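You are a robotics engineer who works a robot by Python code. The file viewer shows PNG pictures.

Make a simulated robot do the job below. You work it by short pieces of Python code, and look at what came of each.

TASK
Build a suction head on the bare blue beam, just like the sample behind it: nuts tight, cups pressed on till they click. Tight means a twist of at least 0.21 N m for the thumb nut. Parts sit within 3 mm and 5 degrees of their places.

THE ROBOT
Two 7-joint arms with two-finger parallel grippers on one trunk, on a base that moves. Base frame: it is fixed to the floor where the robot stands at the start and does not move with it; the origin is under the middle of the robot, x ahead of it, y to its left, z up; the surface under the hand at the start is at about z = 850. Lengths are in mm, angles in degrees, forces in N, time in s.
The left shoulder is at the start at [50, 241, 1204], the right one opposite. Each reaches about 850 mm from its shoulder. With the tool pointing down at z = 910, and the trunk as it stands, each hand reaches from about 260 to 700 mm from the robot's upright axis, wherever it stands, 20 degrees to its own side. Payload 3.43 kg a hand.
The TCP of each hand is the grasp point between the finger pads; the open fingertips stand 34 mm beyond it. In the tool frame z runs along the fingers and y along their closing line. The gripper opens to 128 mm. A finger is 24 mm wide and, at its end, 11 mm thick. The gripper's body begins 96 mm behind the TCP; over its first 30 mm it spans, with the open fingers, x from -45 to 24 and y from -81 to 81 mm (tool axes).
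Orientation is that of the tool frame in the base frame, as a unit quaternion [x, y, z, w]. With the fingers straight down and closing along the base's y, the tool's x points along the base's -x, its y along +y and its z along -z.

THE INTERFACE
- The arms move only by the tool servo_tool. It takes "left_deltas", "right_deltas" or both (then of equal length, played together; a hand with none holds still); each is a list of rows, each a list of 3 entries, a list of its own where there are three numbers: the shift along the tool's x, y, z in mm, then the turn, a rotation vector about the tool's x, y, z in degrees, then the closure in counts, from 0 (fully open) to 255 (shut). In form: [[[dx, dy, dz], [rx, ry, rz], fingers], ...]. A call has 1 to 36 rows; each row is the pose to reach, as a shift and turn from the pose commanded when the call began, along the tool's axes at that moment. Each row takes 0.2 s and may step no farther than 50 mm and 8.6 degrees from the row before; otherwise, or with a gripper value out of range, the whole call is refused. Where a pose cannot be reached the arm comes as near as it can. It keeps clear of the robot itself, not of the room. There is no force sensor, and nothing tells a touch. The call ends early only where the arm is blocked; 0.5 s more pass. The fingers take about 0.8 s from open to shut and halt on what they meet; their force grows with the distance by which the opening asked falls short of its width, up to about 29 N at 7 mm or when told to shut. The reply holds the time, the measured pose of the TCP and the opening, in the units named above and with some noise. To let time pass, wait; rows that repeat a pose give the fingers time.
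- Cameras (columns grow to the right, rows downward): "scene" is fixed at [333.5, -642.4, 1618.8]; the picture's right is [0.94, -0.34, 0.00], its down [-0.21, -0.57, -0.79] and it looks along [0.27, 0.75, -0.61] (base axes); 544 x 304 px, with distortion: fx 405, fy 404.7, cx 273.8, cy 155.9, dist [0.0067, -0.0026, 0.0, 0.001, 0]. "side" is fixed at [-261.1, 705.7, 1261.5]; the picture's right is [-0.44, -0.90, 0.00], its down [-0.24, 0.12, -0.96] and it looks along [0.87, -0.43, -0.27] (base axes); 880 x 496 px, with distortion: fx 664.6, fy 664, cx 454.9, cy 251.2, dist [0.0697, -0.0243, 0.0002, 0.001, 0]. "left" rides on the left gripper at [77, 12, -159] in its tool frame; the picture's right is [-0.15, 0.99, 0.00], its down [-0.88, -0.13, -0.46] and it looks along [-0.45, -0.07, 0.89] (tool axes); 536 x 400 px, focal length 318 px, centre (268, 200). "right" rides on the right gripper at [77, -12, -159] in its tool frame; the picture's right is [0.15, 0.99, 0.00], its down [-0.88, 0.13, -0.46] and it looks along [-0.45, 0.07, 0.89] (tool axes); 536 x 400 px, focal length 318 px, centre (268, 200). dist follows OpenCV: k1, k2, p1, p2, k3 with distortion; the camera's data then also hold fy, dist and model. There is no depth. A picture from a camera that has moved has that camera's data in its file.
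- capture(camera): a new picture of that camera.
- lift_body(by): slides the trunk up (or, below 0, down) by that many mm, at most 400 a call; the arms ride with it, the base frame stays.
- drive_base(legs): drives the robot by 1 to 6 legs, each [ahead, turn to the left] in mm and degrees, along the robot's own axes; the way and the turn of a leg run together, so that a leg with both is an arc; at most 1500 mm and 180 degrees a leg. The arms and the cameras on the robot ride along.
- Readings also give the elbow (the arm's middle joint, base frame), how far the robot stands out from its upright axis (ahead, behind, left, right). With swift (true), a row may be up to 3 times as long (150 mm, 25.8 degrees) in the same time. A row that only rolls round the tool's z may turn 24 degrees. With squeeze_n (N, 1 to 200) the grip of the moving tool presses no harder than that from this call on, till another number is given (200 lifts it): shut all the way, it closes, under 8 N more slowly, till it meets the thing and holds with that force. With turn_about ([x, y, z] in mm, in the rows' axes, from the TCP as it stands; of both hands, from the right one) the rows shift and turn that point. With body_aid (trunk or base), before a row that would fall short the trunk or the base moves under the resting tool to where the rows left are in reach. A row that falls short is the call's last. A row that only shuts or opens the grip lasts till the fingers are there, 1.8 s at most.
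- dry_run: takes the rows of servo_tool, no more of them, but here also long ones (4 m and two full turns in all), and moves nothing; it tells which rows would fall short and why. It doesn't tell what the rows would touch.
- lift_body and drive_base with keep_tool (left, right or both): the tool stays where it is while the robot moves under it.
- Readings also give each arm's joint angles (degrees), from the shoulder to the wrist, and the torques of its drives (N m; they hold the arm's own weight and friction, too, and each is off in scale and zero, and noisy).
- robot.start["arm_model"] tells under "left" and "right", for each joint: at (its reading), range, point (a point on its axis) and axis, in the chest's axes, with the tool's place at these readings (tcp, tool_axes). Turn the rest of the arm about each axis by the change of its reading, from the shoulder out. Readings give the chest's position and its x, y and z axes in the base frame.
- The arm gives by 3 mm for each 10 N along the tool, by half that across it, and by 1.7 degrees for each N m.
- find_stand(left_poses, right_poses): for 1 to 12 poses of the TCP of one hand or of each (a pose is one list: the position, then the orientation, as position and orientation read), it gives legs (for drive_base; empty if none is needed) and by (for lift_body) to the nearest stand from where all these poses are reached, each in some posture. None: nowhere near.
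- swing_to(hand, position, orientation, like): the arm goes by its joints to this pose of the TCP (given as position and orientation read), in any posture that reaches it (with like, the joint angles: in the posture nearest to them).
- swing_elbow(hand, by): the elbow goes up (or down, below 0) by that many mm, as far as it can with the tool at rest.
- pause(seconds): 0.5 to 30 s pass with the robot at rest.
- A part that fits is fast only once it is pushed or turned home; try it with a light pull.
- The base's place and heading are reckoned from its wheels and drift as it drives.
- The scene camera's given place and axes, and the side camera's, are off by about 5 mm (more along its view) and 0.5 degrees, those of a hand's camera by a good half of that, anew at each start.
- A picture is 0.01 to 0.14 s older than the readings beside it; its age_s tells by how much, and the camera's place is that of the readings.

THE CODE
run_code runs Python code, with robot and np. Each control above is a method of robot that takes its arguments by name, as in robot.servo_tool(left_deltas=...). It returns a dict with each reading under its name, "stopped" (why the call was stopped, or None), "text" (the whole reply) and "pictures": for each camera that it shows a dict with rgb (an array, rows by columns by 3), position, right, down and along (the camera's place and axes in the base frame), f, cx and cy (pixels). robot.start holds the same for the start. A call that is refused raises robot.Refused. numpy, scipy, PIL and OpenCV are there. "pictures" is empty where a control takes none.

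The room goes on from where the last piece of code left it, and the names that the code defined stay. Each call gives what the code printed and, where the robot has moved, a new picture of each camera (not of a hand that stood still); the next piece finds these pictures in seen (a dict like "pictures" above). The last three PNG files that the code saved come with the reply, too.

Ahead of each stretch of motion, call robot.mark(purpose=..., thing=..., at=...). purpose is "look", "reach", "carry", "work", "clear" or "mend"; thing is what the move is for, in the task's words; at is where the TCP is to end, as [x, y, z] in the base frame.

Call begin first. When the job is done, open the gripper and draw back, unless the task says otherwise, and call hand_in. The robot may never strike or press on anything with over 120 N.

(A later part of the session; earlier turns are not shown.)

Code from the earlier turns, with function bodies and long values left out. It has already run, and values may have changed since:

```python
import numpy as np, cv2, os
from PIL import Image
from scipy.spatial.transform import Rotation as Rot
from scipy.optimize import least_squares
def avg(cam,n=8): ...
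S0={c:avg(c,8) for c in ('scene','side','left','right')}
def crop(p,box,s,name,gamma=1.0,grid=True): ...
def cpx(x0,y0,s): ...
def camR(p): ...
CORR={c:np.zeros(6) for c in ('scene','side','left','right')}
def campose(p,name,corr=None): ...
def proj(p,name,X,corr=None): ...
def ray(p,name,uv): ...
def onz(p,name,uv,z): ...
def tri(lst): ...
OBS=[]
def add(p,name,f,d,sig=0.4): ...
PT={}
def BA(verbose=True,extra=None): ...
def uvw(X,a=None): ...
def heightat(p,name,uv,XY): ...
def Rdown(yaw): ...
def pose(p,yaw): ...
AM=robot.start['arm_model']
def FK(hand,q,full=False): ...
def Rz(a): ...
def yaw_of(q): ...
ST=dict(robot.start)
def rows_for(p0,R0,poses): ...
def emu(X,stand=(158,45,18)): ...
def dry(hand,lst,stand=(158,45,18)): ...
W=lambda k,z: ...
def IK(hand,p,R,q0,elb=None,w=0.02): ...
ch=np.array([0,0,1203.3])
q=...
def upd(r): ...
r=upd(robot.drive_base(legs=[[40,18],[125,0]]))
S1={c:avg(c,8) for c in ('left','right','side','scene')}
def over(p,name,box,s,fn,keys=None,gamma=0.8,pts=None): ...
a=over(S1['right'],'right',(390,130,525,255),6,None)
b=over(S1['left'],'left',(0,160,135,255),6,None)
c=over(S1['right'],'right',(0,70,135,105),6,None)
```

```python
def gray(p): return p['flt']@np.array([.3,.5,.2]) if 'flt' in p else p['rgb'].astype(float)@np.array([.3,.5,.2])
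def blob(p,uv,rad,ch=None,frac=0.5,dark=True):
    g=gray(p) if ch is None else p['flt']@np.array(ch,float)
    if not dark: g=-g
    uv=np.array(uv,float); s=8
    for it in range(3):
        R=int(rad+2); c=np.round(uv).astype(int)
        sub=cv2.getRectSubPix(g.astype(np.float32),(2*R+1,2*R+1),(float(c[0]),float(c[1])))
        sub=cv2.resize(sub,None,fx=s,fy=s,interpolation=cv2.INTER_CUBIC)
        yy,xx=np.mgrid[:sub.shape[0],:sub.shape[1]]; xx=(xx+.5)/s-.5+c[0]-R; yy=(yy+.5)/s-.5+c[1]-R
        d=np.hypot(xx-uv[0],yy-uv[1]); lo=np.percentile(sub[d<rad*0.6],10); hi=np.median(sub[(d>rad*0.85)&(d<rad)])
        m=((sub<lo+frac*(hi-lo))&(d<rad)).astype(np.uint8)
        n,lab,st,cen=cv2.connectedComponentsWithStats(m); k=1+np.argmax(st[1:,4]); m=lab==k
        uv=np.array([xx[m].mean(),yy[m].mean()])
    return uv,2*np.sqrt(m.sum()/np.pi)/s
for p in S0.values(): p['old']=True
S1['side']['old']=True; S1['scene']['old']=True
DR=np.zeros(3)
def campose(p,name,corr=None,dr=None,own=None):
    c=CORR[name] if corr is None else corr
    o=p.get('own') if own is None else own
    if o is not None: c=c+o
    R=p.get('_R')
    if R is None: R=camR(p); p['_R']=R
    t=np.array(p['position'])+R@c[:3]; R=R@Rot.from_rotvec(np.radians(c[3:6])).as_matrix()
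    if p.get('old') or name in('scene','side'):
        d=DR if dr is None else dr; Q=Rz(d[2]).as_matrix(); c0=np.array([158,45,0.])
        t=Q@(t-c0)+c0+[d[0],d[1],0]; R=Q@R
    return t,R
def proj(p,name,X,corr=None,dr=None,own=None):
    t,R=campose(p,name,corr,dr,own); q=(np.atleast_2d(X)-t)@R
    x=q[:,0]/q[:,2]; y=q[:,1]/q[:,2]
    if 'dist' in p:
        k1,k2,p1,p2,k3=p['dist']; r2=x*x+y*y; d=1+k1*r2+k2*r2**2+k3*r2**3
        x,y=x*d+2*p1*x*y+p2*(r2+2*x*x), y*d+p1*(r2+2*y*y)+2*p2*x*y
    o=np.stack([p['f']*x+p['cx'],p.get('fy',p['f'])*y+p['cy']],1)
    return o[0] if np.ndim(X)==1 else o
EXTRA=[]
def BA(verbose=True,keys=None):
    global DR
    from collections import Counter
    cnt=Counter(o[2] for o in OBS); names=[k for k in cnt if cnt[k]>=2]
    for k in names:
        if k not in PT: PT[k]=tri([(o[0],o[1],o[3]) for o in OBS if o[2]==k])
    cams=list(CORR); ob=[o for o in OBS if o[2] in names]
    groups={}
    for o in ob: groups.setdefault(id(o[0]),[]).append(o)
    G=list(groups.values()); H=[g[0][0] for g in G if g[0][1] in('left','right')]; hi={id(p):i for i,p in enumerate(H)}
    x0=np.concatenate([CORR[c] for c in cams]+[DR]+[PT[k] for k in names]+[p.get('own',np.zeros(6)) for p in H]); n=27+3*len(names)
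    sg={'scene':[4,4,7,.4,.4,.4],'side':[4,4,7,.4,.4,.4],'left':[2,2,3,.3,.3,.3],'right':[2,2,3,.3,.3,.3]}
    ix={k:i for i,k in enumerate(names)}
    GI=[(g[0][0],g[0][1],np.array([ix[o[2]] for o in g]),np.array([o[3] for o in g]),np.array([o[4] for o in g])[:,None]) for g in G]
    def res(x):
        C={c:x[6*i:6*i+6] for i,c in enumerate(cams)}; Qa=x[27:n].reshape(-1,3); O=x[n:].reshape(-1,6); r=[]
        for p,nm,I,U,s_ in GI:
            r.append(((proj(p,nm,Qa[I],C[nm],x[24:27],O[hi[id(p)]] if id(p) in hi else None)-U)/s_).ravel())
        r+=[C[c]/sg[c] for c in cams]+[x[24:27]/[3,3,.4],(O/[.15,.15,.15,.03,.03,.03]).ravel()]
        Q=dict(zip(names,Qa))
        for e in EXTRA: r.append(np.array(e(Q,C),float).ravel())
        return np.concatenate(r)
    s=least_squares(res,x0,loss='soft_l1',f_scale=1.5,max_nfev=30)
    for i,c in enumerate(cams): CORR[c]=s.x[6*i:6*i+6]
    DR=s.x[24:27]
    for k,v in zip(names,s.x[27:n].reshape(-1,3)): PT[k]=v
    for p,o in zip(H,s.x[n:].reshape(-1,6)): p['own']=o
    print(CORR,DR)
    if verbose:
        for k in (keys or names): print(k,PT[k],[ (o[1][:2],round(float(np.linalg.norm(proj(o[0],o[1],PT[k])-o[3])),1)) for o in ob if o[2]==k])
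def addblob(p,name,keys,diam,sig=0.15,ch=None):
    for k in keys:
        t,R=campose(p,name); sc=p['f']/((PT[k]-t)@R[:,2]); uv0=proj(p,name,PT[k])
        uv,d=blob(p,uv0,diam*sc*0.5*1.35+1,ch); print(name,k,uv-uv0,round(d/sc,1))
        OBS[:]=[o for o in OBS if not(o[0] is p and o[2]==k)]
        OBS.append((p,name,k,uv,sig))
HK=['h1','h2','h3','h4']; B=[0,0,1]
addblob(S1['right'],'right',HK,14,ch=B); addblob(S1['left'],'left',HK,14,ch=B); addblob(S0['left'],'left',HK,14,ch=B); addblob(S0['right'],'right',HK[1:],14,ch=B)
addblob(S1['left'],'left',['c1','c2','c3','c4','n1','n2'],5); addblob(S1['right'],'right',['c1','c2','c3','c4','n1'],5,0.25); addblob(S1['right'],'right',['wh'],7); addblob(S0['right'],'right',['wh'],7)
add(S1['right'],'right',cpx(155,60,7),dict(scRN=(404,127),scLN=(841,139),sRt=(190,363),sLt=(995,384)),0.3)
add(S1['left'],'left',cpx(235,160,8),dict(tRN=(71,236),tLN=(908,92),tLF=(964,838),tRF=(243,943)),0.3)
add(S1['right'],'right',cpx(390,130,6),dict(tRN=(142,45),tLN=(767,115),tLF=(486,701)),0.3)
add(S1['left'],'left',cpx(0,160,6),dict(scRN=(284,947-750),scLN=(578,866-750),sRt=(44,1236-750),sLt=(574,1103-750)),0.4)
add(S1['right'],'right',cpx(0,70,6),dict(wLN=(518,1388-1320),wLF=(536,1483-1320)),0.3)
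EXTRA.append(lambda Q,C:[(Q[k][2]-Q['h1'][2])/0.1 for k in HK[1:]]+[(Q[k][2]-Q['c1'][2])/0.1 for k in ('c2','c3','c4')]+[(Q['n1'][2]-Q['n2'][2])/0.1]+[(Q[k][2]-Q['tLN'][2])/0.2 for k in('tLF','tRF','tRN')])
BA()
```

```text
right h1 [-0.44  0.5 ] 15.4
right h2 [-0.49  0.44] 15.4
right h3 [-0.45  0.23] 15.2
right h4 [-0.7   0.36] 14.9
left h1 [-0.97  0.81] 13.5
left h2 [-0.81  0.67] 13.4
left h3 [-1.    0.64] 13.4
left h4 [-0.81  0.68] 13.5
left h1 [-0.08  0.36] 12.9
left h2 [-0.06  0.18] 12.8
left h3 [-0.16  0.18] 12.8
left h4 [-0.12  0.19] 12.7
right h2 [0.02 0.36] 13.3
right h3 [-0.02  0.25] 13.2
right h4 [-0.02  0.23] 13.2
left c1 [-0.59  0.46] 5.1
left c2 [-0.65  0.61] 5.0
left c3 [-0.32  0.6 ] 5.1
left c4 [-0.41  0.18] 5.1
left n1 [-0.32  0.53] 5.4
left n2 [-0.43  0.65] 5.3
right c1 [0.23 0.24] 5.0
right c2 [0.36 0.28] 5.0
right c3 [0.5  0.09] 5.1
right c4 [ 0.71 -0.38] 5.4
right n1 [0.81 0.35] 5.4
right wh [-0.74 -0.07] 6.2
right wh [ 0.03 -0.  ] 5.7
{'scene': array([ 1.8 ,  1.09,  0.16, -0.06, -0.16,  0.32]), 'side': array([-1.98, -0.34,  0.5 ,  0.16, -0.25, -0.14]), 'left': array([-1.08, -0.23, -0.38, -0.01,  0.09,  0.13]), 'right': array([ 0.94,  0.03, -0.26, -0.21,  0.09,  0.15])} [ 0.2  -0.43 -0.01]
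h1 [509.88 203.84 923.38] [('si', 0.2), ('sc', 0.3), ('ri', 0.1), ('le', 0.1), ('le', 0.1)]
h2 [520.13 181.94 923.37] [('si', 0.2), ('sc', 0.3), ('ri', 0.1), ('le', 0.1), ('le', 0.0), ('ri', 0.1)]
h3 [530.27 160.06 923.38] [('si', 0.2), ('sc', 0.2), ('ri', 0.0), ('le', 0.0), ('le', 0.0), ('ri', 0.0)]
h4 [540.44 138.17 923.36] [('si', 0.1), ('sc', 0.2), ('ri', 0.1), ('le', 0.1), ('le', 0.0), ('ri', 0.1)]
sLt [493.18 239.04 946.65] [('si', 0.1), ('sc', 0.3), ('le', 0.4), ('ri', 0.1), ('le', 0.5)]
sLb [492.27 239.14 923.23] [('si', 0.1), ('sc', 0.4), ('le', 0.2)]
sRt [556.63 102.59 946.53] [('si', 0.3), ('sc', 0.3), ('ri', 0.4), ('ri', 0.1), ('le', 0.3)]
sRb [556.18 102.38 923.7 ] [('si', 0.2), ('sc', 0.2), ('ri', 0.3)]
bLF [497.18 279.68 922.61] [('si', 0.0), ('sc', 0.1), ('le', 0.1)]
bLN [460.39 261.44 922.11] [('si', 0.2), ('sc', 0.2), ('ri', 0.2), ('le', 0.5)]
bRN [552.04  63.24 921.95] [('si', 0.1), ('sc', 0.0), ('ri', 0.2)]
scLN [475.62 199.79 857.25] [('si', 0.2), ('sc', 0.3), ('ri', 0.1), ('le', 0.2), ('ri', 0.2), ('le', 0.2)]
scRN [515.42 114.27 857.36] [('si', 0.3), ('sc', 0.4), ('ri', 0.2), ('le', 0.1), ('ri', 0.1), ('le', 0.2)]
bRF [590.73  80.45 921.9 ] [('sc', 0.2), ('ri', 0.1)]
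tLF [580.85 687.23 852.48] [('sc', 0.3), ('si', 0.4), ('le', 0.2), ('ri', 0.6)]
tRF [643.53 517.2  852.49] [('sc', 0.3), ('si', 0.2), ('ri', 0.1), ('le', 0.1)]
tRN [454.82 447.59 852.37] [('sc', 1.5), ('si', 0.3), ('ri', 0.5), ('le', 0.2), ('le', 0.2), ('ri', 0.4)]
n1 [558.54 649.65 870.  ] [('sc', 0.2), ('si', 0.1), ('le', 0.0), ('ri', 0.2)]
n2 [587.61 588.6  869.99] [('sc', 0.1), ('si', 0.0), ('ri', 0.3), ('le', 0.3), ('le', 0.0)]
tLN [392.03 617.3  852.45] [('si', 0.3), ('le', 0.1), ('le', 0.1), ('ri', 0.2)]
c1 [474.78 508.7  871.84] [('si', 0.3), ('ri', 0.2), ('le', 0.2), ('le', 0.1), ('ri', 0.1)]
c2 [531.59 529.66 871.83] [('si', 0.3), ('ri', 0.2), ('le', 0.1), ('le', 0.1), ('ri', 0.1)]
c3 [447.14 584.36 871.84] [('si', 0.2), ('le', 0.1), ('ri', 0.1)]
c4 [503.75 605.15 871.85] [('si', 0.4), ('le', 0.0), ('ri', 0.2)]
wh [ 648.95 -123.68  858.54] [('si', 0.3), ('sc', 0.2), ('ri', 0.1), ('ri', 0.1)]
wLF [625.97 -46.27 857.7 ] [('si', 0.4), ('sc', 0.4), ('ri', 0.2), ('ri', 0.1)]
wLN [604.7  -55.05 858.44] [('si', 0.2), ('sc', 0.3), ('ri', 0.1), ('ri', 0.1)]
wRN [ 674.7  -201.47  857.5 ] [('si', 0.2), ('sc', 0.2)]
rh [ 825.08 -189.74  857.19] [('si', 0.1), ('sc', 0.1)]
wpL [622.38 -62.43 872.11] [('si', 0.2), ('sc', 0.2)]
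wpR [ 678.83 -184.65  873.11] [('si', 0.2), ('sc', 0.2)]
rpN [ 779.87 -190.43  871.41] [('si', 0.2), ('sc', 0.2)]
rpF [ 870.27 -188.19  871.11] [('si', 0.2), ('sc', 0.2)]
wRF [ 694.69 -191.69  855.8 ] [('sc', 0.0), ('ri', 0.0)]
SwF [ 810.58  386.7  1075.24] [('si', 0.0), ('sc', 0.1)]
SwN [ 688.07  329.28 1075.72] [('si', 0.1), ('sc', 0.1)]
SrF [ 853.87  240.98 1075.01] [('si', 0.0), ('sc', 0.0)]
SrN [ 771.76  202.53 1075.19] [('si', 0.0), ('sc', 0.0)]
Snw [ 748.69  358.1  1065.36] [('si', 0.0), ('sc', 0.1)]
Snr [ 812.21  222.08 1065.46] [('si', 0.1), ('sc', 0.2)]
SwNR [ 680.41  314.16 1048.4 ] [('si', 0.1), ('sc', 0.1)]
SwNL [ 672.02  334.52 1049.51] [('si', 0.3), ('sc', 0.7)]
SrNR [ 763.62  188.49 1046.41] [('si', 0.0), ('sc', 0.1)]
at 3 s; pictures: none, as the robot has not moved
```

```python
from scipy.interpolate import PchipInterpolator
CMD={}
def meas(hand): return np.array(ST[hand+'_position'],float),Rot.from_quat(ST[hand+'_orientation'])
def setcmd(hand,p,yaw,g): CMD[hand]=dict(p=np.array(p,float),yaw=float(yaw),g=float(g))
for h in('left','right'): setcmd(h,ST[h+'_position'],yaw_of(ST[h+'_orientation']),0)
def cnt(w): return float(np.clip(255*(1-w/128.),0,255))
def plan(hand,wps,v=45,w=8.0,acc=2.5,minrows=2):
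    """wps: list of (pos,yaw,grip counts or None). smooth path, eased ends"""
    c=CMD[hand]; K=[np.r_[c['p'],c['yaw'],c['g']]]
    for p,y,g in wps: K.append(np.r_[p,y,K[-1][4] if g is None else g])
    K=np.array(K,float); d=np.maximum(np.maximum(np.linalg.norm(np.diff(K[:,:3],axis=0),axis=1)/v,np.abs(np.diff(K[:,3]))/w),1e-3)
    s=np.r_[0,np.cumsum(d)]
    f=PchipInterpolator(s,K,axis=0) if len(K)>2 else (lambda t:K[0]+np.outer(np.atleast_1d(t)/s[-1],K[1]-K[0]))
    D=f(np.linspace(0,s[-1],600)); dd=np.maximum(np.linalg.norm(np.diff(D[:,:3],axis=0),axis=1)/v,np.abs(np.diff(D[:,3]))/w)+1e-9; S=np.r_[0,np.cumsum(dd)]
    n=minrows
    while True:
        k=np.arange(n)+0.5; sp=np.minimum(1,np.minimum(k,n-k)/acc)
        if sp.sum()>=S[-1]: break
        n+=1
    u=np.cumsum(sp)/sp.sum()*S[-1]
    return np.stack([np.interp(u,S,D[:,j]) for j in range(5)],1)
def torows(hand,A):
    c=CMD[hand]; R0=Rdown(c['yaw']); out=[]
    for a in A:
        out.append([[float(x) for x in R0.inv().apply(a[:3]-c['p'])],[0.,0.,float(-(a[3]-c['yaw']))],int(round(a[4]))])
    return out
def show(r,hands):
    for h in hands:
        p,R=meas(h); zz=R.apply([0,0,1])
        print(h,'t',r['time_s'],'pos',p,'err',p-CMD[h]['p'],'yaw %.2f'%yaw_of(ST[h+'_orientation']),'tilt',np.degrees(zz[:2]),'grip',ST[h+'_grip_width'],'\n  q',ST[h+'_joint angles'],'tq',ST[h+'_joint torques'],'chest z',ST['chest position'][2],'STOP' if r['stopped'] else '',r['stopped'] or '')
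def run(dry=False,quiet=False,kw={},**AA):
    n=max(len(A) for A in AA.values()); AA={h:np.vstack([A]+[A[-1:]]*(n-len(A))) for h,A in AA.items()}
    args={h+'_deltas':torows(h,A) for h,A in AA.items()}
    if dry: r=robot.dry_run(**args); print(n,'rows',r['text']); return r
    r=upd(robot.servo_tool(**args,**kw))
    for h,A in AA.items(): setcmd(h,A[-1,:3],A[-1,3],A[-1,4])
    if not quiet or r['stopped']: show(r,AA)
    if r['stopped'] or 'short' in r['text']: print(r['text'])
    return r
def hold(hand,g=None,n=1,A=None):
    c=CMD[hand]; a=np.r_[c['p'],c['yaw'],c['g']] if A is None else A[-1].copy()
    if g is not None: a[4]=g
    return np.array([a]*n)
wy=np.degrees(np.arctan2(*(PT['wpR']-PT['wpL'])[[1,0]])); print(wy)
tgt=np.r_[PT['wh'][:2],925]
A=plan('right',[(tgt+[-8,15,55],wy,cnt(44)),(tgt,wy,cnt(44))])
print(A); r=run(dry=True,right=A)
if 'every row' in r['text']:
    robot.mark(purpose='reach',thing='white bar',at=[649,-124,886]); r=run(right=A)
```

```text
-65.20788192002006
[[ 500.72  192.98 1209.11   16.48    3.17]
 [ 507.09  178.79 1207.58   11.74   12.7 ]
 [ 517.78  155.04 1203.72    3.84   28.57]
 [ 528.57  131.11 1198.06   -4.05   44.44]
 [ 539.5   106.94 1190.4   -11.95   60.31]
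 [ 550.64   82.39 1180.42  -19.85   76.18]
 [ 562.07   57.31 1167.69  -27.74   92.05]
 [ 573.93   31.43 1151.56  -35.64  107.92]
 [ 586.46    4.29 1130.87  -43.54  123.79]
 [ 600.07  -24.84 1103.59  -51.38  139.55]
 [ 613.23  -52.62 1071.55  -57.91  152.67]
 [ 625.2   -77.34 1036.66  -62.48  161.86]
 [ 635.98  -98.99  999.41  -64.89  166.71]
 [ 644.68 -115.8   959.38  -65.21  167.34]
 [ 647.93 -121.83  933.63  -65.21  167.34]
 [ 648.95 -123.68  925.    -65.21  167.34]]
16 rows every row is in reach
right t 6.3 pos [ 646.3 -124.2  924.7] err [-2.65 -0.52 -0.3 ] yaw -65.09 tilt [-0.03  0.16] grip 43.9 
  q [100.4, 64.9, -111.2, 112.8, 89.7, -77.5, 130.2] tq [7.57, -0.5, 3.94, 0.07, 0.09, -0.04, 0.17] chest z 1205.7
at 6 s; pictures: scene, right, side
```

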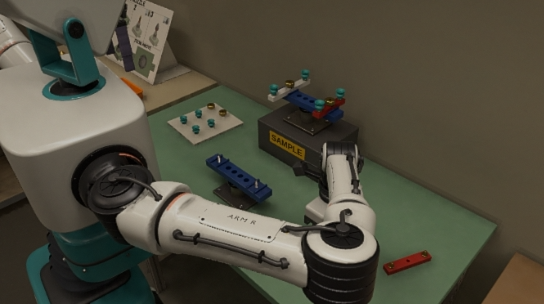

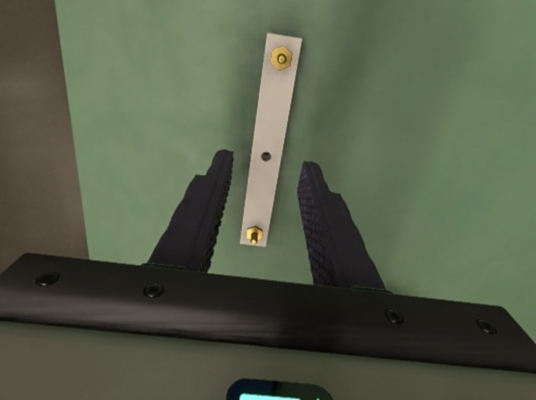

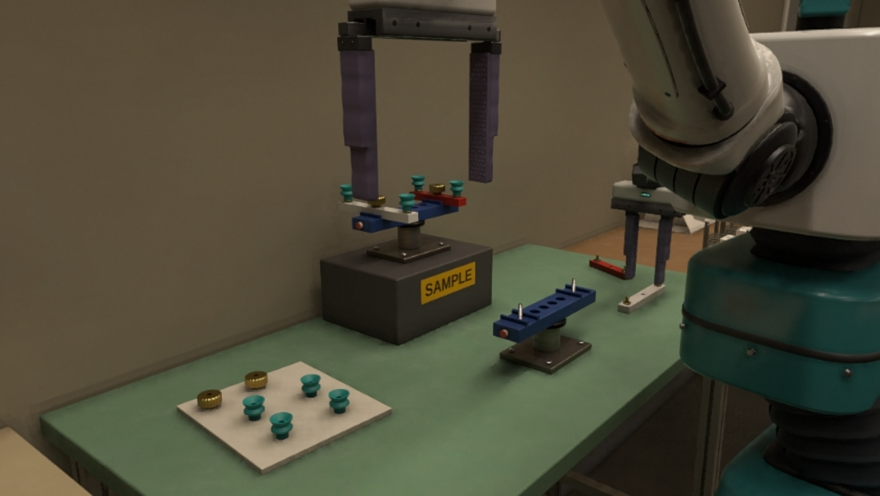

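```python
CAMT={'right':np.array([77,-12,-159.]),'left':np.array([77,12,-159.])}
# tool pose implied by a picture's camera pose
def toolfit(hand):
    p=robot.start['pictures'][hand]; R=Rot.from_quat(robot.start[hand+'_orientation']).as_matrix()
    z=-CAMT[hand]/np.linalg.norm(CAMT[hand]); return R.T@(p['position']-robot.start[hand+'_position']), R.T@camR(p)
for h in CAMT: print(toolfit(h))
R2=avg('right',8); print(R2['position'],seen['right']['position'])
over(R2,'right',(200,20,340,255),5,'a.png')
crop(R2,(205,135,335,215),9,'b.png',0.6)
crop(avg('side',6),(600,200,690,320),8,'c.png',0.7)
```

```text
(array([  77.22,  -11.66, -157.88]), array([[ 0.14, -0.88, -0.45],
       [ 0.99,  0.13,  0.07],
       [-0.  , -0.46,  0.89]]))
(array([  76.6,    9.7, -158.1]), array([[-0.14, -0.88, -0.45],
       [ 0.99, -0.13, -0.07],
       [-0.  , -0.46,  0.89]]))
[ 603.5  -60.7 1082.9] [ 603.5  -60.7 1082.9]
at 6 s; pictures: a.png, b.png, c.png
```

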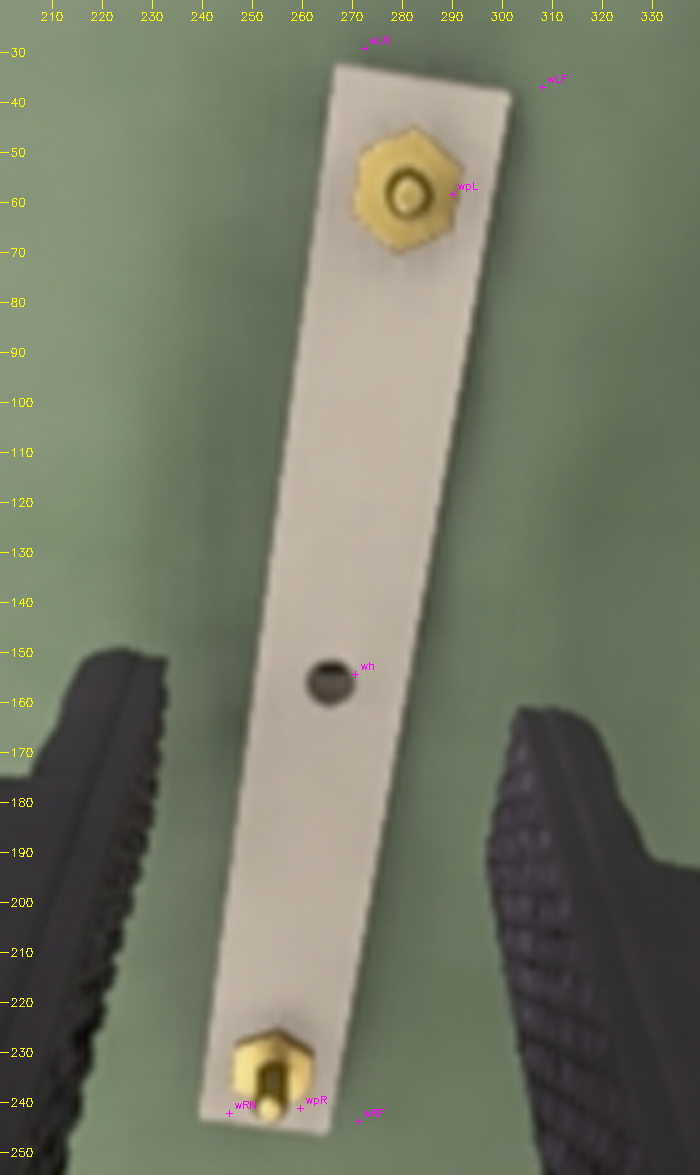

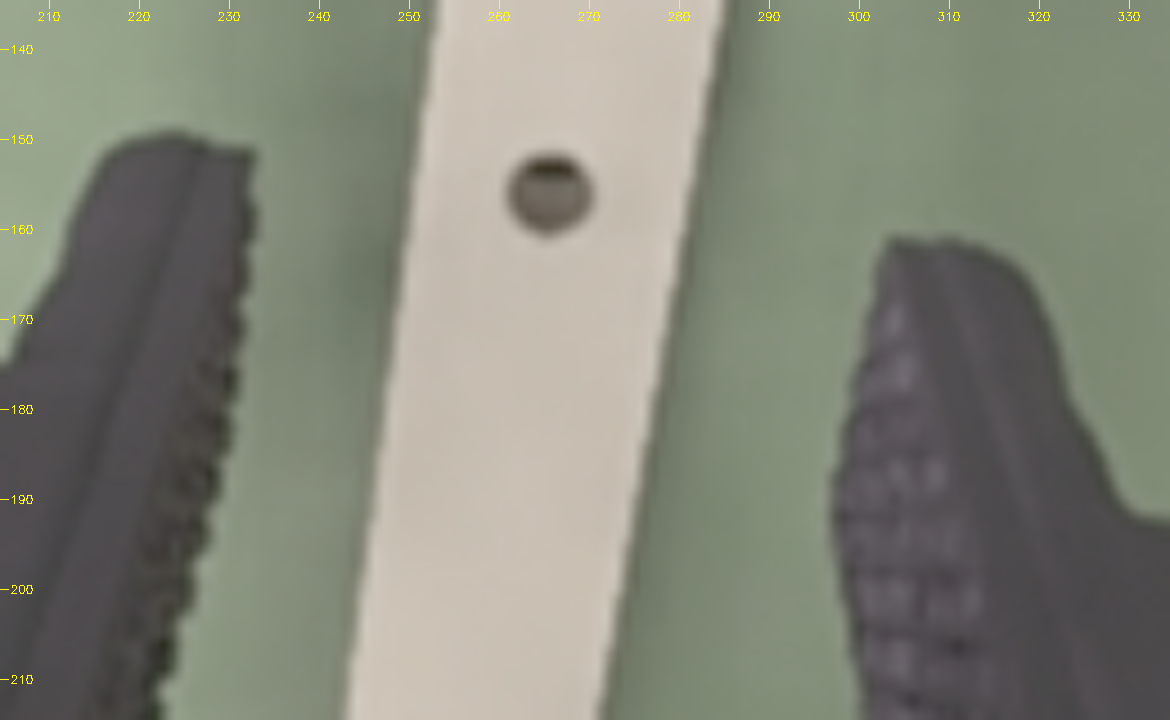

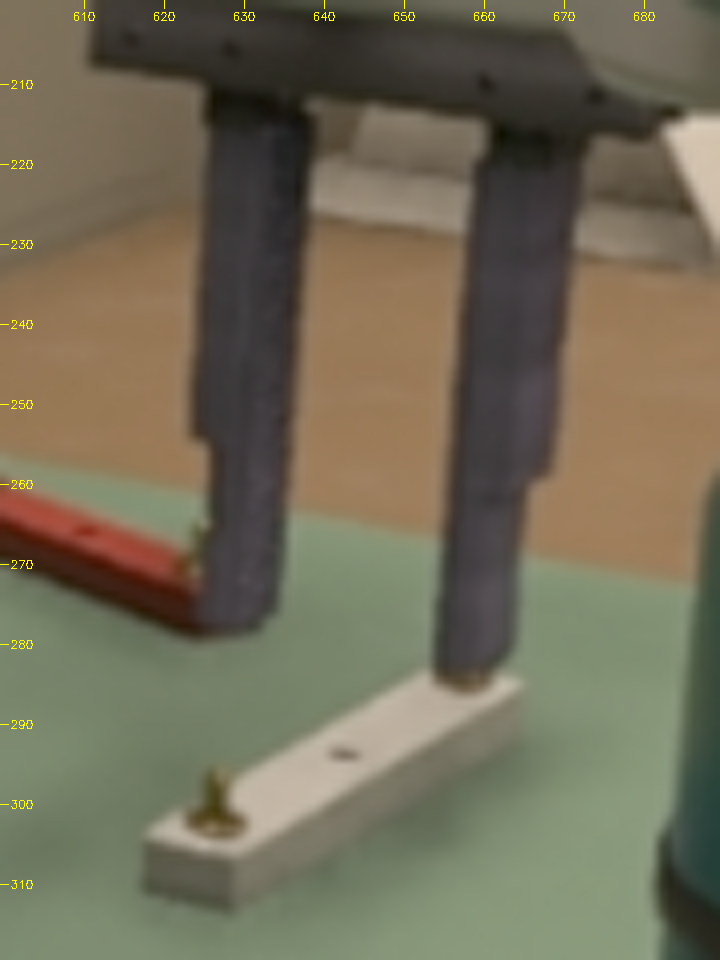

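```python
def rel(p,pos,q):
    R=Rot.from_quat(q).as_matrix(); return R.T@(p['position']-np.array(pos)), np.degrees(Rot.from_matrix(R.T@camR(p)).as_rotvec())
for h in('left','right'): print(h,rel(S0[h],robot.start[h+'_position'],robot.start[h+'_orientation']))
print(rel(S1['left'],[291.5,464.8,1192.4],[-0.158,0.987,0,0])); print(rel(S1['right'],[498.6,197.7,1209.5],[-0.157,0.988,-0.001,0]))
print(rel(R2,ST['right_position'],ST['right_orientation']))
print(ST['text'])
for i in range(3):
    r=robot.capture(camera='right'); print(r['text'],{k:v for k,v in r['pictures']['right'].items() if k!='rgb'})
r=robot.capture(camera='left'); print(r['pictures']['left']['position'],S1['left']['position'])
ch=np.array(ST['chest position']);CA=np.array(ST['chest axes']).T
for h in('left','right'): T,A=FK(h,ST[h+'_joint angles']); print(h,ch+CA@T,ST[h+'_position'])
```

```text
left (array([  76.6,    9.7, -158.1]), array([-20.04, -23.19,  96.3 ]))
right (array([  77.22,  -11.66, -157.88]), array([-22.4 , -19.23,  80.2 ]))
(array([  76.25,    9.79, -159.4 ]), array([-20.12, -23.37,  96.35]))
(array([  77.27,  -11.32, -159.15]), array([-22.43, -19.22,  79.92]))
(array([  76.06,  -11.98, -158.  ]), array([-22.34, -19.35,  79.79]))
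time_s: 6.3
left_position: [291.4, 464.7, 1192.5]
left_orientation: [-0.158, 0.987, 0.0, 0.0]
left_grip_width: 128.1
left_joint angles: [23.8, 123.4, 7.4, 123.0, 134.5, -98.2, 31.3]
left_joint torques: [2.59, 7.41, 4.48, -4.16, 0.04, -0.13, -0.09]
left_elbow: [3.3, 518.5, 1373.9]
right_position: [646.3, -124.2, 924.7]
right_orientation: [0.538, 0.843, 0.001, -0.001]
right_grip_width: 43.9
right_joint angles: [100.4, 64.9, -111.2, 112.8, 89.7, -77.5, 130.2]
right_joint torques: [7.57, -0.5, 3.94, 0.07, 0.09, -0.04, 0.17]
right_elbow: [505.0, -382.5, 1226.7]
right joints allow a turn about the tool's z of: [40.0, -300.0]
trunk travel left (down, up): [-375.0, 26.0]
robot x, y, heading: [161.9, 46.2, 18.3]
stands out: [478.0, 280.0, 573.0, 582.0]
chest position: [158.5, 44.4, 1205.7]
chest axes: [[0.9503, 0.3112, 0.0], [-0.3112, 0.9503, 0.0], [0.0, 0.0, 1.0]]
taken {'position': array([ 603.5,  -60.7, 1082.9]), 'right': array([ 0.83,  0.55, -0.  ]), 'down': array([ 0.49, -0.74,  0.45]), 'along': array([ 0.25, -0.38, -0.89]), 'f': 317.9, 'cx': 268.0, 'cy': 200.0, 'age_s': 0.051}
taken {'position': array([ 603.5,  -60.7, 1082.9]), 'right': array([ 0.83,  0.55, -0.  ]), 'down': array([ 0.49, -0.74,  0.45]), 'along': array([ 0.25, -0.38, -0.89]), 'f': 317.9, 'cx': 268.0, 'cy': 200.0, 'age_s': 0.051}
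taken {'position': array([ 603.5,  -60.7, 1082.9]), 'right': array([ 0.83,  0.55, -0.  ]), 'down': array([ 0.49, -0.74,  0.45]), 'along': array([ 0.25, -0.38, -0.89]), 'f': 317.9, 'cx': 268.0, 'cy': 200.0, 'age_s': 0.051}
[ 215.8  450.2 1351.9] [ 216.   450.3 1351.8]
left [ 292.5   464.38 1192.85] [291.4, 464.7, 1192.5]
right [ 645.93 -124.9   924.1 ] [646.3, -124.2, 924.7]
at 6 s; pictures: none, as the robot has not moved
```

```python
add(R2,'right',cpx(200,20,5),dict(wLN=(335,64),wLF=(513,92),wRN=(198,1118),wRF=(329,1135),wpL=(408,195),wpR=(268,1110)),0.3)
uv,d=blob(R2,(265.6,156),8,frac=0.65); print(uv,d); OBS.append((R2,'right','wh',uv,0.15))
EXTRA.append(lambda Q,C:[(Q[k][2]-Q['wh'][2])/0.3 for k in ('wLN','wLF','wRN','wRF','rh')]+[(Q['wh'][2]-Q['tLN'][2]-6)/1.0])
BA(keys=['h1','h4','wh','wLN','wLF','wRN','wRF','wpL','wpR','rh','n1','tLN']); print(R2['own'])
MOUNT={'right':(np.array([76.85,-11.65,-158.3]),Rot.from_rotvec(np.radians([-22.39,-19.27,79.97])).as_matrix()),
       'left':(np.array([76.4,9.75,-158.7]),Rot.from_rotvec(np.radians([-20.08,-23.28,96.32])).as_matrix())}
def toolpose(p,hand):
    Rc=camR(p); Rt=Rc@MOUNT[hand][1].T; return np.array(p['position'])-Rt@MOUNT[hand][0],Rt
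def T2W(p,hand,X): t,R=toolpose(p,hand); return np.array(X,float)@R.T+t
def W2T(p,hand,X): t,R=toolpose(p,hand); return (np.array(X,float)-t)@R
def ontool(p,hand,uv,z):
    t,d=ray(p,hand,uv); T,R=toolpose(p,hand); t=(t-T)@R; d=d@R; return t+d*(z-t[2])/d[2]
f=cpx(205,135,9)
for X in [(256,149),(887,238),(831,495)]: print(ontool(R2,'right',f(*X),34))
print(toolpose(R2,'right')[0], W2T(R2,'right',PT['wh']))
a=crop(S1['right'],(135,130,185,190),10,None,0.6); b=crop(S1['right'],(350,160,400,220),10,None,0.6)
Image.fromarray(np.hstack([a,b])).save('a.png')
a=crop(S1['left'],(145,160,195,220),10,None,0.6); b=crop(S1['left'],(360,130,410,190),10,None,0.6)
Image.fromarray(np.hstack([a,b])).save('b.png')
crop(S1['side'],(330,90,610,210),5,'c.png',0.6)
```

```text
[265.61 156.13] 9.782224160895215
{'scene': array([-0.75,  1.39,  2.04, -0.03, -0.18,  0.41]), 'side': array([-3.32, -0.35,  0.05,  0.2 , -0.08, -0.15]), 'left': array([-1.04, -1.15, -1.87,  0.03,  0.03,  0.19]), 'right': array([ 2.03, -1.75, -2.24, -0.21,  0.03,  0.19])} [ 0.07 -0.8  -0.03]
h1 [507.2  203.33 924.84] [('si', 0.2), ('sc', 0.3), ('ri', 0.1), ('le', 0.1), ('le', 0.1)]
h4 [537.63 137.71 924.82] [('si', 0.1), ('sc', 0.2), ('ri', 0.1), ('le', 0.1), ('le', 0.0), ('ri', 0.1)]
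wh [ 645.9  -124.12  859.91] [('si', 0.2), ('sc', 0.2), ('ri', 0.1), ('ri', 0.1), ('ri', 0.0)]
wLN [601.99 -55.8  859.86] [('si', 0.3), ('sc', 0.1), ('ri', 0.3), ('ri', 0.3), ('ri', 0.2)]
wLF [622.46 -46.23 859.92] [('si', 0.7), ('sc', 0.2), ('ri', 0.1), ('ri', 0.3), ('ri', 0.1)]
wRN [ 669.64 -201.68  859.91] [('si', 0.4), ('sc', 0.2), ('ri', 0.1)]
wRF [ 690.09 -192.33  859.87] [('sc', 0.2), ('ri', 0.7), ('ri', 0.1)]
wpL [617.26 -62.78 874.38] [('si', 0.4), ('sc', 0.7), ('ri', 0.1)]
wpR [ 673.62 -184.46  875.25] [('si', 0.1), ('sc', 0.6), ('ri', 0.1)]
rh [ 819.9  -190.08  859.86] [('si', 0.2), ('sc', 0.2)]
n1 [556.16 648.18 871.59] [('sc', 0.1), ('si', 0.2), ('le', 0.0), ('ri', 0.2)]
tLN [390.04 616.25 854.03] [('si', 0.2), ('le', 0.1), ('le', 0.1), ('ri', 0.1)]
[ 0.01 -0.   -0.    0.    0.   -0.  ]
[ 12.15 -22.14  34.  ]
[11.96 23.19 34.  ]
[-8.65 22.99 34.  ]
[ 646.27 -125.2   924.44] [ 1.01  0.22 64.53]
at 6 s; pictures: a.png, b.png, c.png
```

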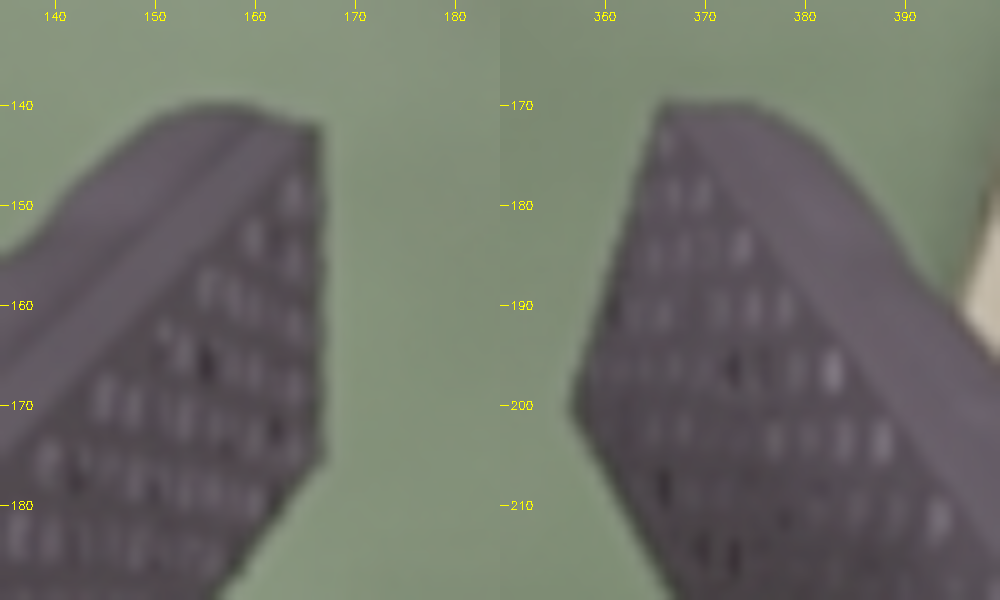

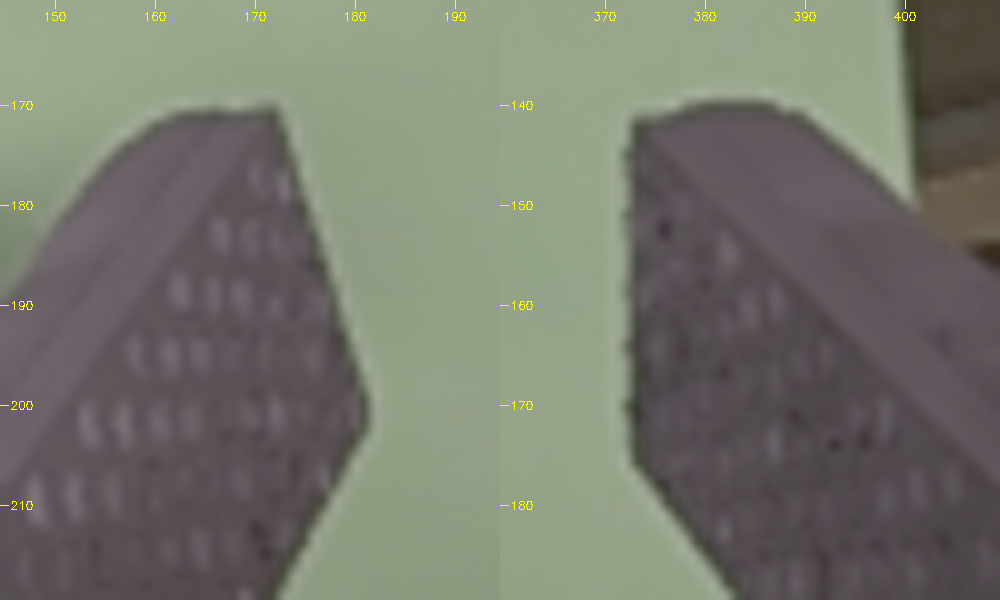

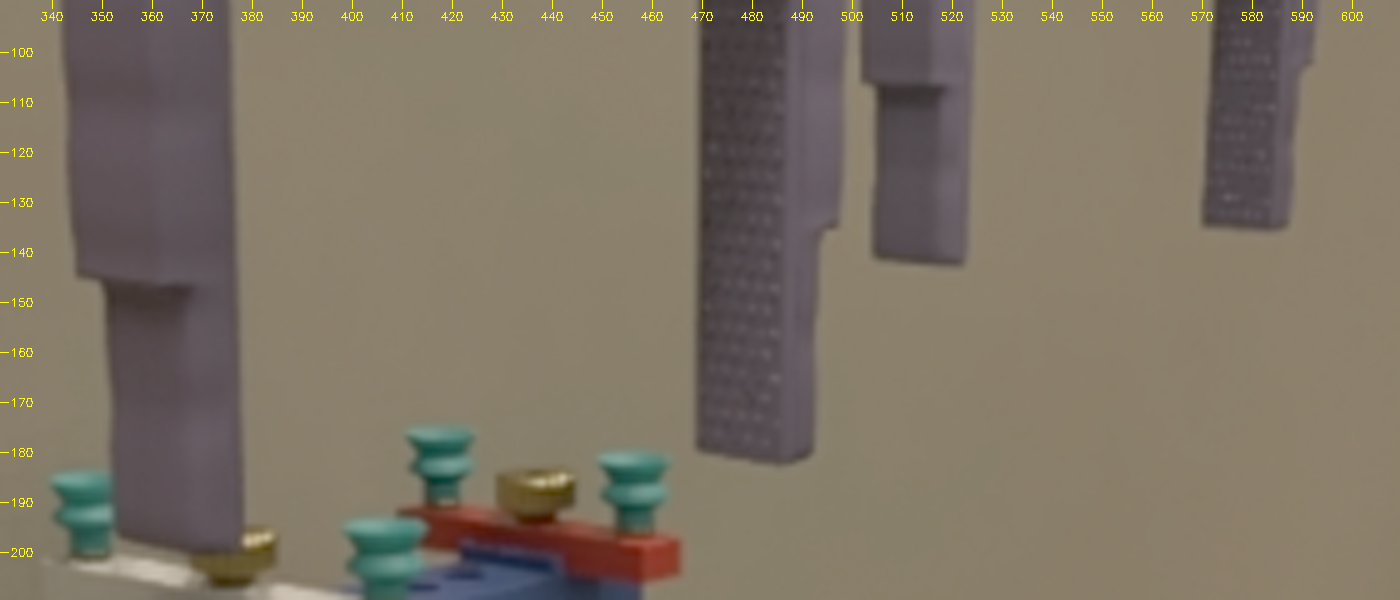

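```python
import inspect
FREE=['_oR','_oL','_fa']; PT['_oR']=np.zeros(3);PT['_oL']=np.zeros(3);PT['_fa']=np.array([10.5,0,0.])
def BA(verbose=True,keys=None):
    global DR
    from collections import Counter
    cnt=Counter(o[2] for o in OBS); names=[k for k in cnt if cnt[k]>=2 or k in FREE]+[k for k in FREE if k not in cnt]
    for k in names:
        if k not in PT: PT[k]=tri([(o[0],o[1],o[3]) for o in OBS if o[2]==k])
    cams=list(CORR); ob=[o for o in OBS if o[2] in names]
    groups={}
    for o in ob: groups.setdefault(id(o[0]),[]).append(o)
    G=list(groups.values()); H=[g[0][0] for g in G if g[0][1] in('left','right')]; hi={id(p):i for i,p in enumerate(H)}
    x0=np.concatenate([CORR[c] for c in cams]+[DR]+[PT[k] for k in names]+[p.get('own',np.zeros(6)) for p in H]); n=27+3*len(names)
    sg={'scene':[4,4,7,.4,.4,.4],'side':[4,4,7,.4,.4,.4],'left':[2,2,3,.3,.3,.3],'right':[2,2,3,.3,.3,.3]}
    ix={k:i for i,k in enumerate(names)}
    GI=[(g[0][0],g[0][1],np.array([ix[o[2]] for o in g]),np.array([o[3] for o in g]),np.array([o[4] for o in g])[:,None]) for g in G]
    def res(x):
        C={c:x[6*i:6*i+6] for i,c in enumerate(cams)}; Qa=x[27:n].reshape(-1,3); O=x[n:].reshape(-1,6); r=[]
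        for p,nm,I,U,s_ in GI:
            r.append(((proj(p,nm,Qa[I],C[nm],x[24:27],O[hi[id(p)]] if id(p) in hi else None)-U)/s_).ravel())
        r+=[C[c]/sg[c] for c in cams]+[x[24:27]/[3,3,.4],(O/[.3,.3,.3,.05,.05,.05]).ravel()]
        Q=dict(zip(names,Qa))
        for e in EXTRA: r.append(np.array(e(Q,C),float).ravel())
        return np.concatenate(r)
    s=least_squares(res,x0,loss='soft_l1',f_scale=1.5,max_nfev=25)
    for i,c in enumerate(cams): CORR[c]=s.x[6*i:6*i+6]
    DR=s.x[24:27]
    for k,v in zip(names,s.x[27:n].reshape(-1,3)): PT[k]=v
    for p,o in zip(H,s.x[n:].reshape(-1,6)): p['own']=o
    print(CORR,DR,'cost',round(s.cost,1),len(s.fun))
    if verbose:
        for k in (keys or names): print(k,PT[k],[ (o[1][:2],round(float(np.linalg.norm(proj(o[0],o[1],PT[k])-o[3])),1)) for o in ob if o[2]==k])
def projT(hand,X,c):
    t0,R0=MOUNT[hand]; t=t0+R0@c[:3]; R=R0@Rot.from_rotvec(np.radians(c[3:6])).as_matrix()
    q=(np.atleast_2d(X)-t)@R; return np.stack([317.9*q[:,0]/q[:,2]+268,317.9*q[:,1]/q[:,2]+200],1)
FO=[]
fa=cpx(135,130,10); fb=cpx(300,160,10)
FO+=[('right',1,-64.05,fa(321,125)),('right',-1,-64.05,fa(326,460)),('right',1,64.05,fb(660,100)),('right',-1,64.05,fb(569,408))]
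f=cpx(205,135,9); FO+=[('right',1,-21.95,f(256,149)),('right',1,21.95,f(887,238)),('right',-1,21.95,f(831,497))]
fa=cpx(145,160,10); fb=cpx(310,130,10)
FO+=[('left',1,-64.05,fa(277,105)),('left',-1,-64.05,fa(371,420)),('left',1,64.05,fb(632,120)),('left',-1,64.05,fb(633,462))]
def fing(Q,C):
    r=[]
    for h in('left','right'):
        L=[o for o in FO if o[0]==h]; X=np.array([[o[1]*Q['_fa'][0],o[2]+np.sign(o[2])*Q['_fa'][1],34] for o in L])+Q['_o'+h[0].upper()]
        r+=list(((projT(h,X,C[h])-np.array([o[3] for o in L]))/0.35).ravel())
    return r+list(Q['_oR']/0.4)+list(Q['_oL']/0.4)+[Q['_fa'][1]/0.5,Q['_fa'][2]]
EXTRA.append(fing)
BA(keys=['h1','h4','wh','wLN','wLF','wRN','wRF','wpL','wpR','rh','n1','tLN']+FREE); print(R2['own'])
print(np.array(fing(PT,CORR))*0.35)
```

```text
{'scene': array([-0.14,  0.65,  2.47, -0.04, -0.24,  0.4 ]), 'side': array([-2.34, -1.07,  1.72,  0.23, -0.08, -0.17]), 'left': array([-1.55, -1.61, -2.2 , -0.03, -0.03,  0.13]), 'right': array([ 1.53, -0.7 , -3.49, -0.11,  0.03,  0.15])} [ 0.25 -0.77 -0.03] cost 52.9 417
h1 [506.83 202.66 926.36] [('si', 0.2), ('sc', 0.3), ('ri', 0.1), ('le', 0.1), ('le', 0.1)]
h4 [537.3  137.11 926.35] [('si', 0.1), ('sc', 0.2), ('ri', 0.1), ('le', 0.1), ('le', 0.0), ('ri', 0.1)]
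wh [ 645.43 -124.37  861.7 ] [('si', 0.2), ('sc', 0.2), ('ri', 0.1), ('ri', 0.0), ('ri', 0.0)]
wLN [601.53 -56.16 861.65] [('si', 0.3), ('sc', 0.1), ('ri', 0.3), ('ri', 0.3), ('ri', 0.1)]
wLF [621.97 -46.59 861.71] [('si', 0.7), ('sc', 0.2), ('ri', 0.1), ('ri', 0.2), ('ri', 0.1)]
wRN [ 669.15 -201.72  861.71] [('si', 0.4), ('sc', 0.2), ('ri', 0.1)]
wRF [ 689.55 -192.38  861.66] [('sc', 0.2), ('ri', 0.6), ('ri', 0.1)]
wpL [616.82 -63.15 876.11] [('si', 0.5), ('sc', 0.7), ('ri', 0.1)]
wpR [ 673.13 -184.54  877.03] [('si', 0.1), ('sc', 0.6), ('ri', 0.1)]
rh [ 819.03 -190.11  861.66] [('si', 0.1), ('sc', 0.1)]
n1 [555.19 646.43 873.25] [('sc', 0.1), ('si', 0.2), ('le', 0.0), ('ri', 0.1)]
tLN [389.5  614.54 855.78] [('si', 0.1), ('le', 0.2), ('le', 0.1), ('ri', 0.2)]
_oR [-0.09  0.13  0.19] []
_oL [-0.06  0.   -0.15] []
_fa [11.55  0.8  -0.  ] []
[ 0.02  0.07  0.   -0.01  0.   -0.01]
[-0.06  0.26  0.1  -0.24  0.05  0.18 -0.09 -0.3   0.11 -0.06 -0.39 -0.09  0.29 -0.12 -0.06 -0.09  0.28  0.05 -0.02 -0.21 -0.36  2.66 -0.08  0.11  0.17 -0.05
  0.   -0.13  0.56 -0.  ]
at 6 s; pictures: none, as the robot has not moved
```

```python
FO[:]=[o for o in FO if not(o[0]=='right' and o[1]==-1 and abs(o[2]-21.95)<.1)]
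def actual(hand,p=None):
    if p is None: p=robot.capture(camera=hand)['pictures'][hand]
    t,R=toolpose(p,hand); t=t+R@PT['_o'+hand[0].upper()]
    return t,np.degrees(np.arctan2(-R[1,0],-R[0,0])),np.degrees(R[:2,2])
def sync(hand,p=None):
    t,y,tl=actual(hand,p); c=CMD[hand]; y=c['yaw']+((y-c['yaw']+180)%360-180)
    print('sync',hand,t,'d',t-c['p'],'yaw %.2f d %.2f'%(y,y-c['yaw']),'tilt',tl); setcmd(hand,t,y,c['g'])
sync('right')
tgt=np.r_[PT['wh'][:2],889.7]
robot.mark(purpose='reach',thing='white bar',at=list(map(float,tgt)))
A=plan('right',[(tgt,-65.08,cnt(34))],v=25)
r=run(right=A); print(actual('right'), tgt)
```

```text
sync right [ 646.42 -125.23  924.25] d [-2.53 -1.55 -0.75] yaw -64.94 d 0.27 tilt [-0.12  0.06]
right t 7.5 pos [ 647.7 -121.3  890.9] err [2.27 3.07 1.2 ] yaw -65.41 tilt [-0.1   0.06] grip 34.0 
  q [96.0, 63.1, -112.3, 110.8, 86.6, -73.3, 131.3] tq [7.58, 0.0, 3.78, 0.2, 0.12, -0.04, 0.09] chest z 1205.7  
(array([ 648.84, -120.8 ,  891.02]), np.float64(-65.51637112321342), array([-0.17,  0.05])) [ 645.43 -124.37  889.7 ]
at 7 s; pictures: scene, right, side
```

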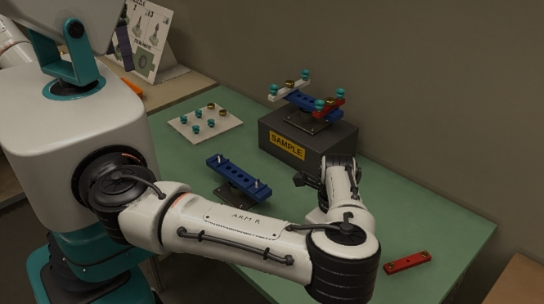

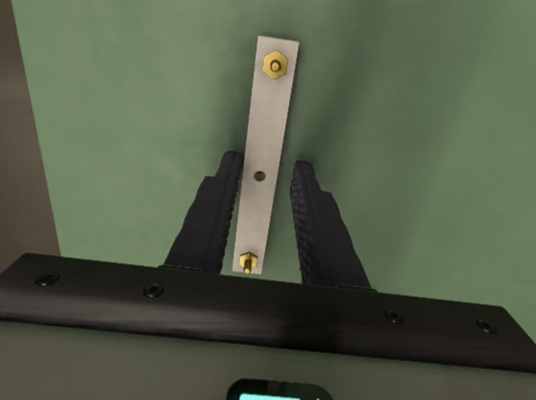

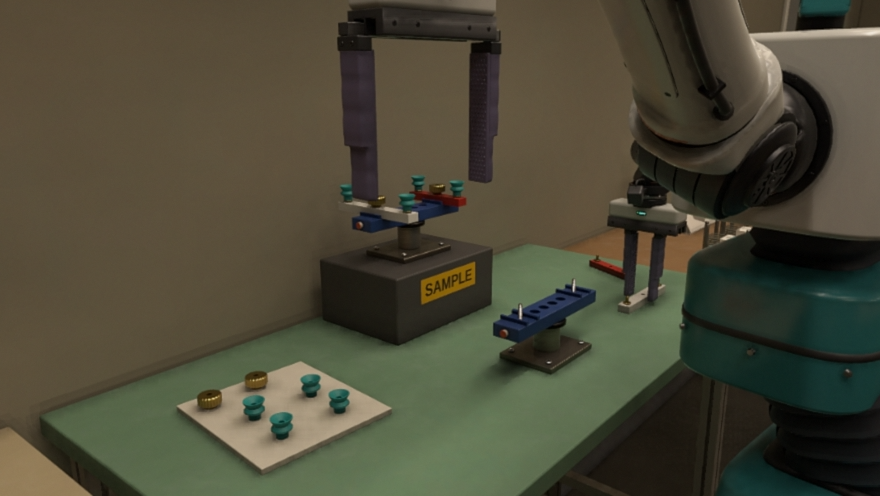

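```python
R3=avg('right',6); print(actual('right',R3), actual('right',seen['right']))
uv,d=blob(R3,(259.5,176),9,frac=0.65); print(uv,d,proj(R3,'right',PT['wh']))
print(onz(R3,'right',uv,861.7), PT['wh'], W2T(R3,'right',onz(R3,'right',uv,861.7)))
print(ST['text'])
over(R3,'right',(200,20,340,285),4,'a.png')
```

```text
(array([ 648.84, -120.8 ,  891.02]), np.float64(-65.51637112321342), array([-0.17,  0.05])) (array([ 648.84, -120.8 ,  891.02]), np.float64(-65.51637112321342), array([-0.17,  0.05]))
[259.05 175.76] 11.522803967542522 [258.55 176.91]
[ 645.27 -123.51  861.7 ] [ 645.43 -124.37  861.7 ] [-1.15 -4.17 29.52]
time_s: 7.5
left_position: [291.4, 464.8, 1192.6]
left_orientation: [-0.158, 0.987, 0.0, 0.0]
left_grip_width: 128.1
left_joint angles: [23.8, 123.4, 7.4, 123.0, 134.5, -98.2, 31.3]
left_joint torques: [2.64, 6.92, 4.47, -4.08, 0.05, -0.12, -0.1]
left_elbow: [3.3, 518.5, 1373.9]
right_position: [647.7, -121.3, 890.9]
right_orientation: [0.54, 0.841, 0.0, -0.001]
right_grip_width: 34.0
right_joint angles: [96.0, 63.1, -112.3, 110.8, 86.6, -73.3, 131.3]
right_joint torques: [7.58, 0.0, 3.78, 0.2, 0.12, -0.04, 0.09]
right_elbow: [515.0, -376.4, 1215.5]
right joints allow a turn about the tool's z of: [40.0, -300.0]
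trunk travel left (down, up): [-375.0, 26.0]
robot x, y, heading: [161.9, 46.2, 18.3]
stands out: [482.0, 280.0, 573.0, 578.0]
chest position: [158.5, 44.4, 1205.7]
chest axes: [[0.9503, 0.3112, 0.0], [-0.3112, 0.9503, 0.0], [0.0, 0.0, 1.0]]
at 7 s; pictures: a.png
```

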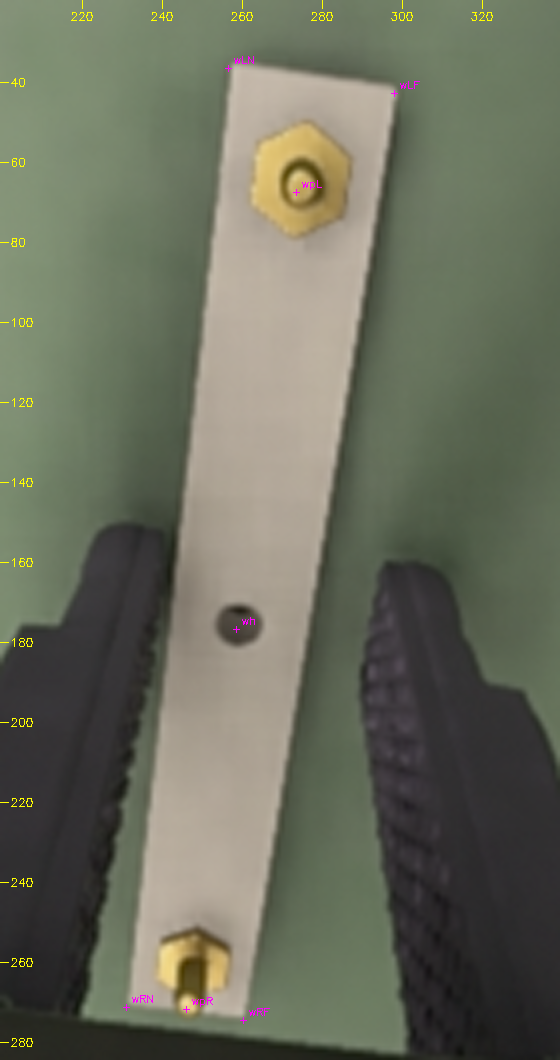

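```python
sync('right')
tgt=np.r_[645.35,-123.9,889.7]
A=plan('right',[(tgt,-65.2,cnt(34))],v=25)
A=np.vstack([A,hold('right',255,1,A)])
r=run(right=A); print(actual('right'), tgt)
R4=avg('right',6); over(R4,'right',(200,20,340,285),4,'a.png')
```

```text
sync right [ 648.84 -120.8   891.02] d [3.41 3.58 1.32] yaw -65.52 d -0.44 tilt [-0.17  0.05]
right t 8.8 pos [ 644.4 -123.2  888.5] err [-0.95  0.7  -1.2 ] yaw -65.00 tilt [-0.19  0.12] grip 21.2 
  q [95.8, 63.9, -112.5, 111.8, 86.0, -73.1, 131.1] tq [7.17, -0.43, 3.59, -0.02, 0.16, -0.09, 0.09] chest z 1205.7  
(array([ 644.08, -125.33,  889.08]), np.float64(-64.97613951593263), array([-0.19,  0.07])) [ 645.35 -123.9   889.7 ]
at 9 s; pictures: scene, right, side, a.png
```

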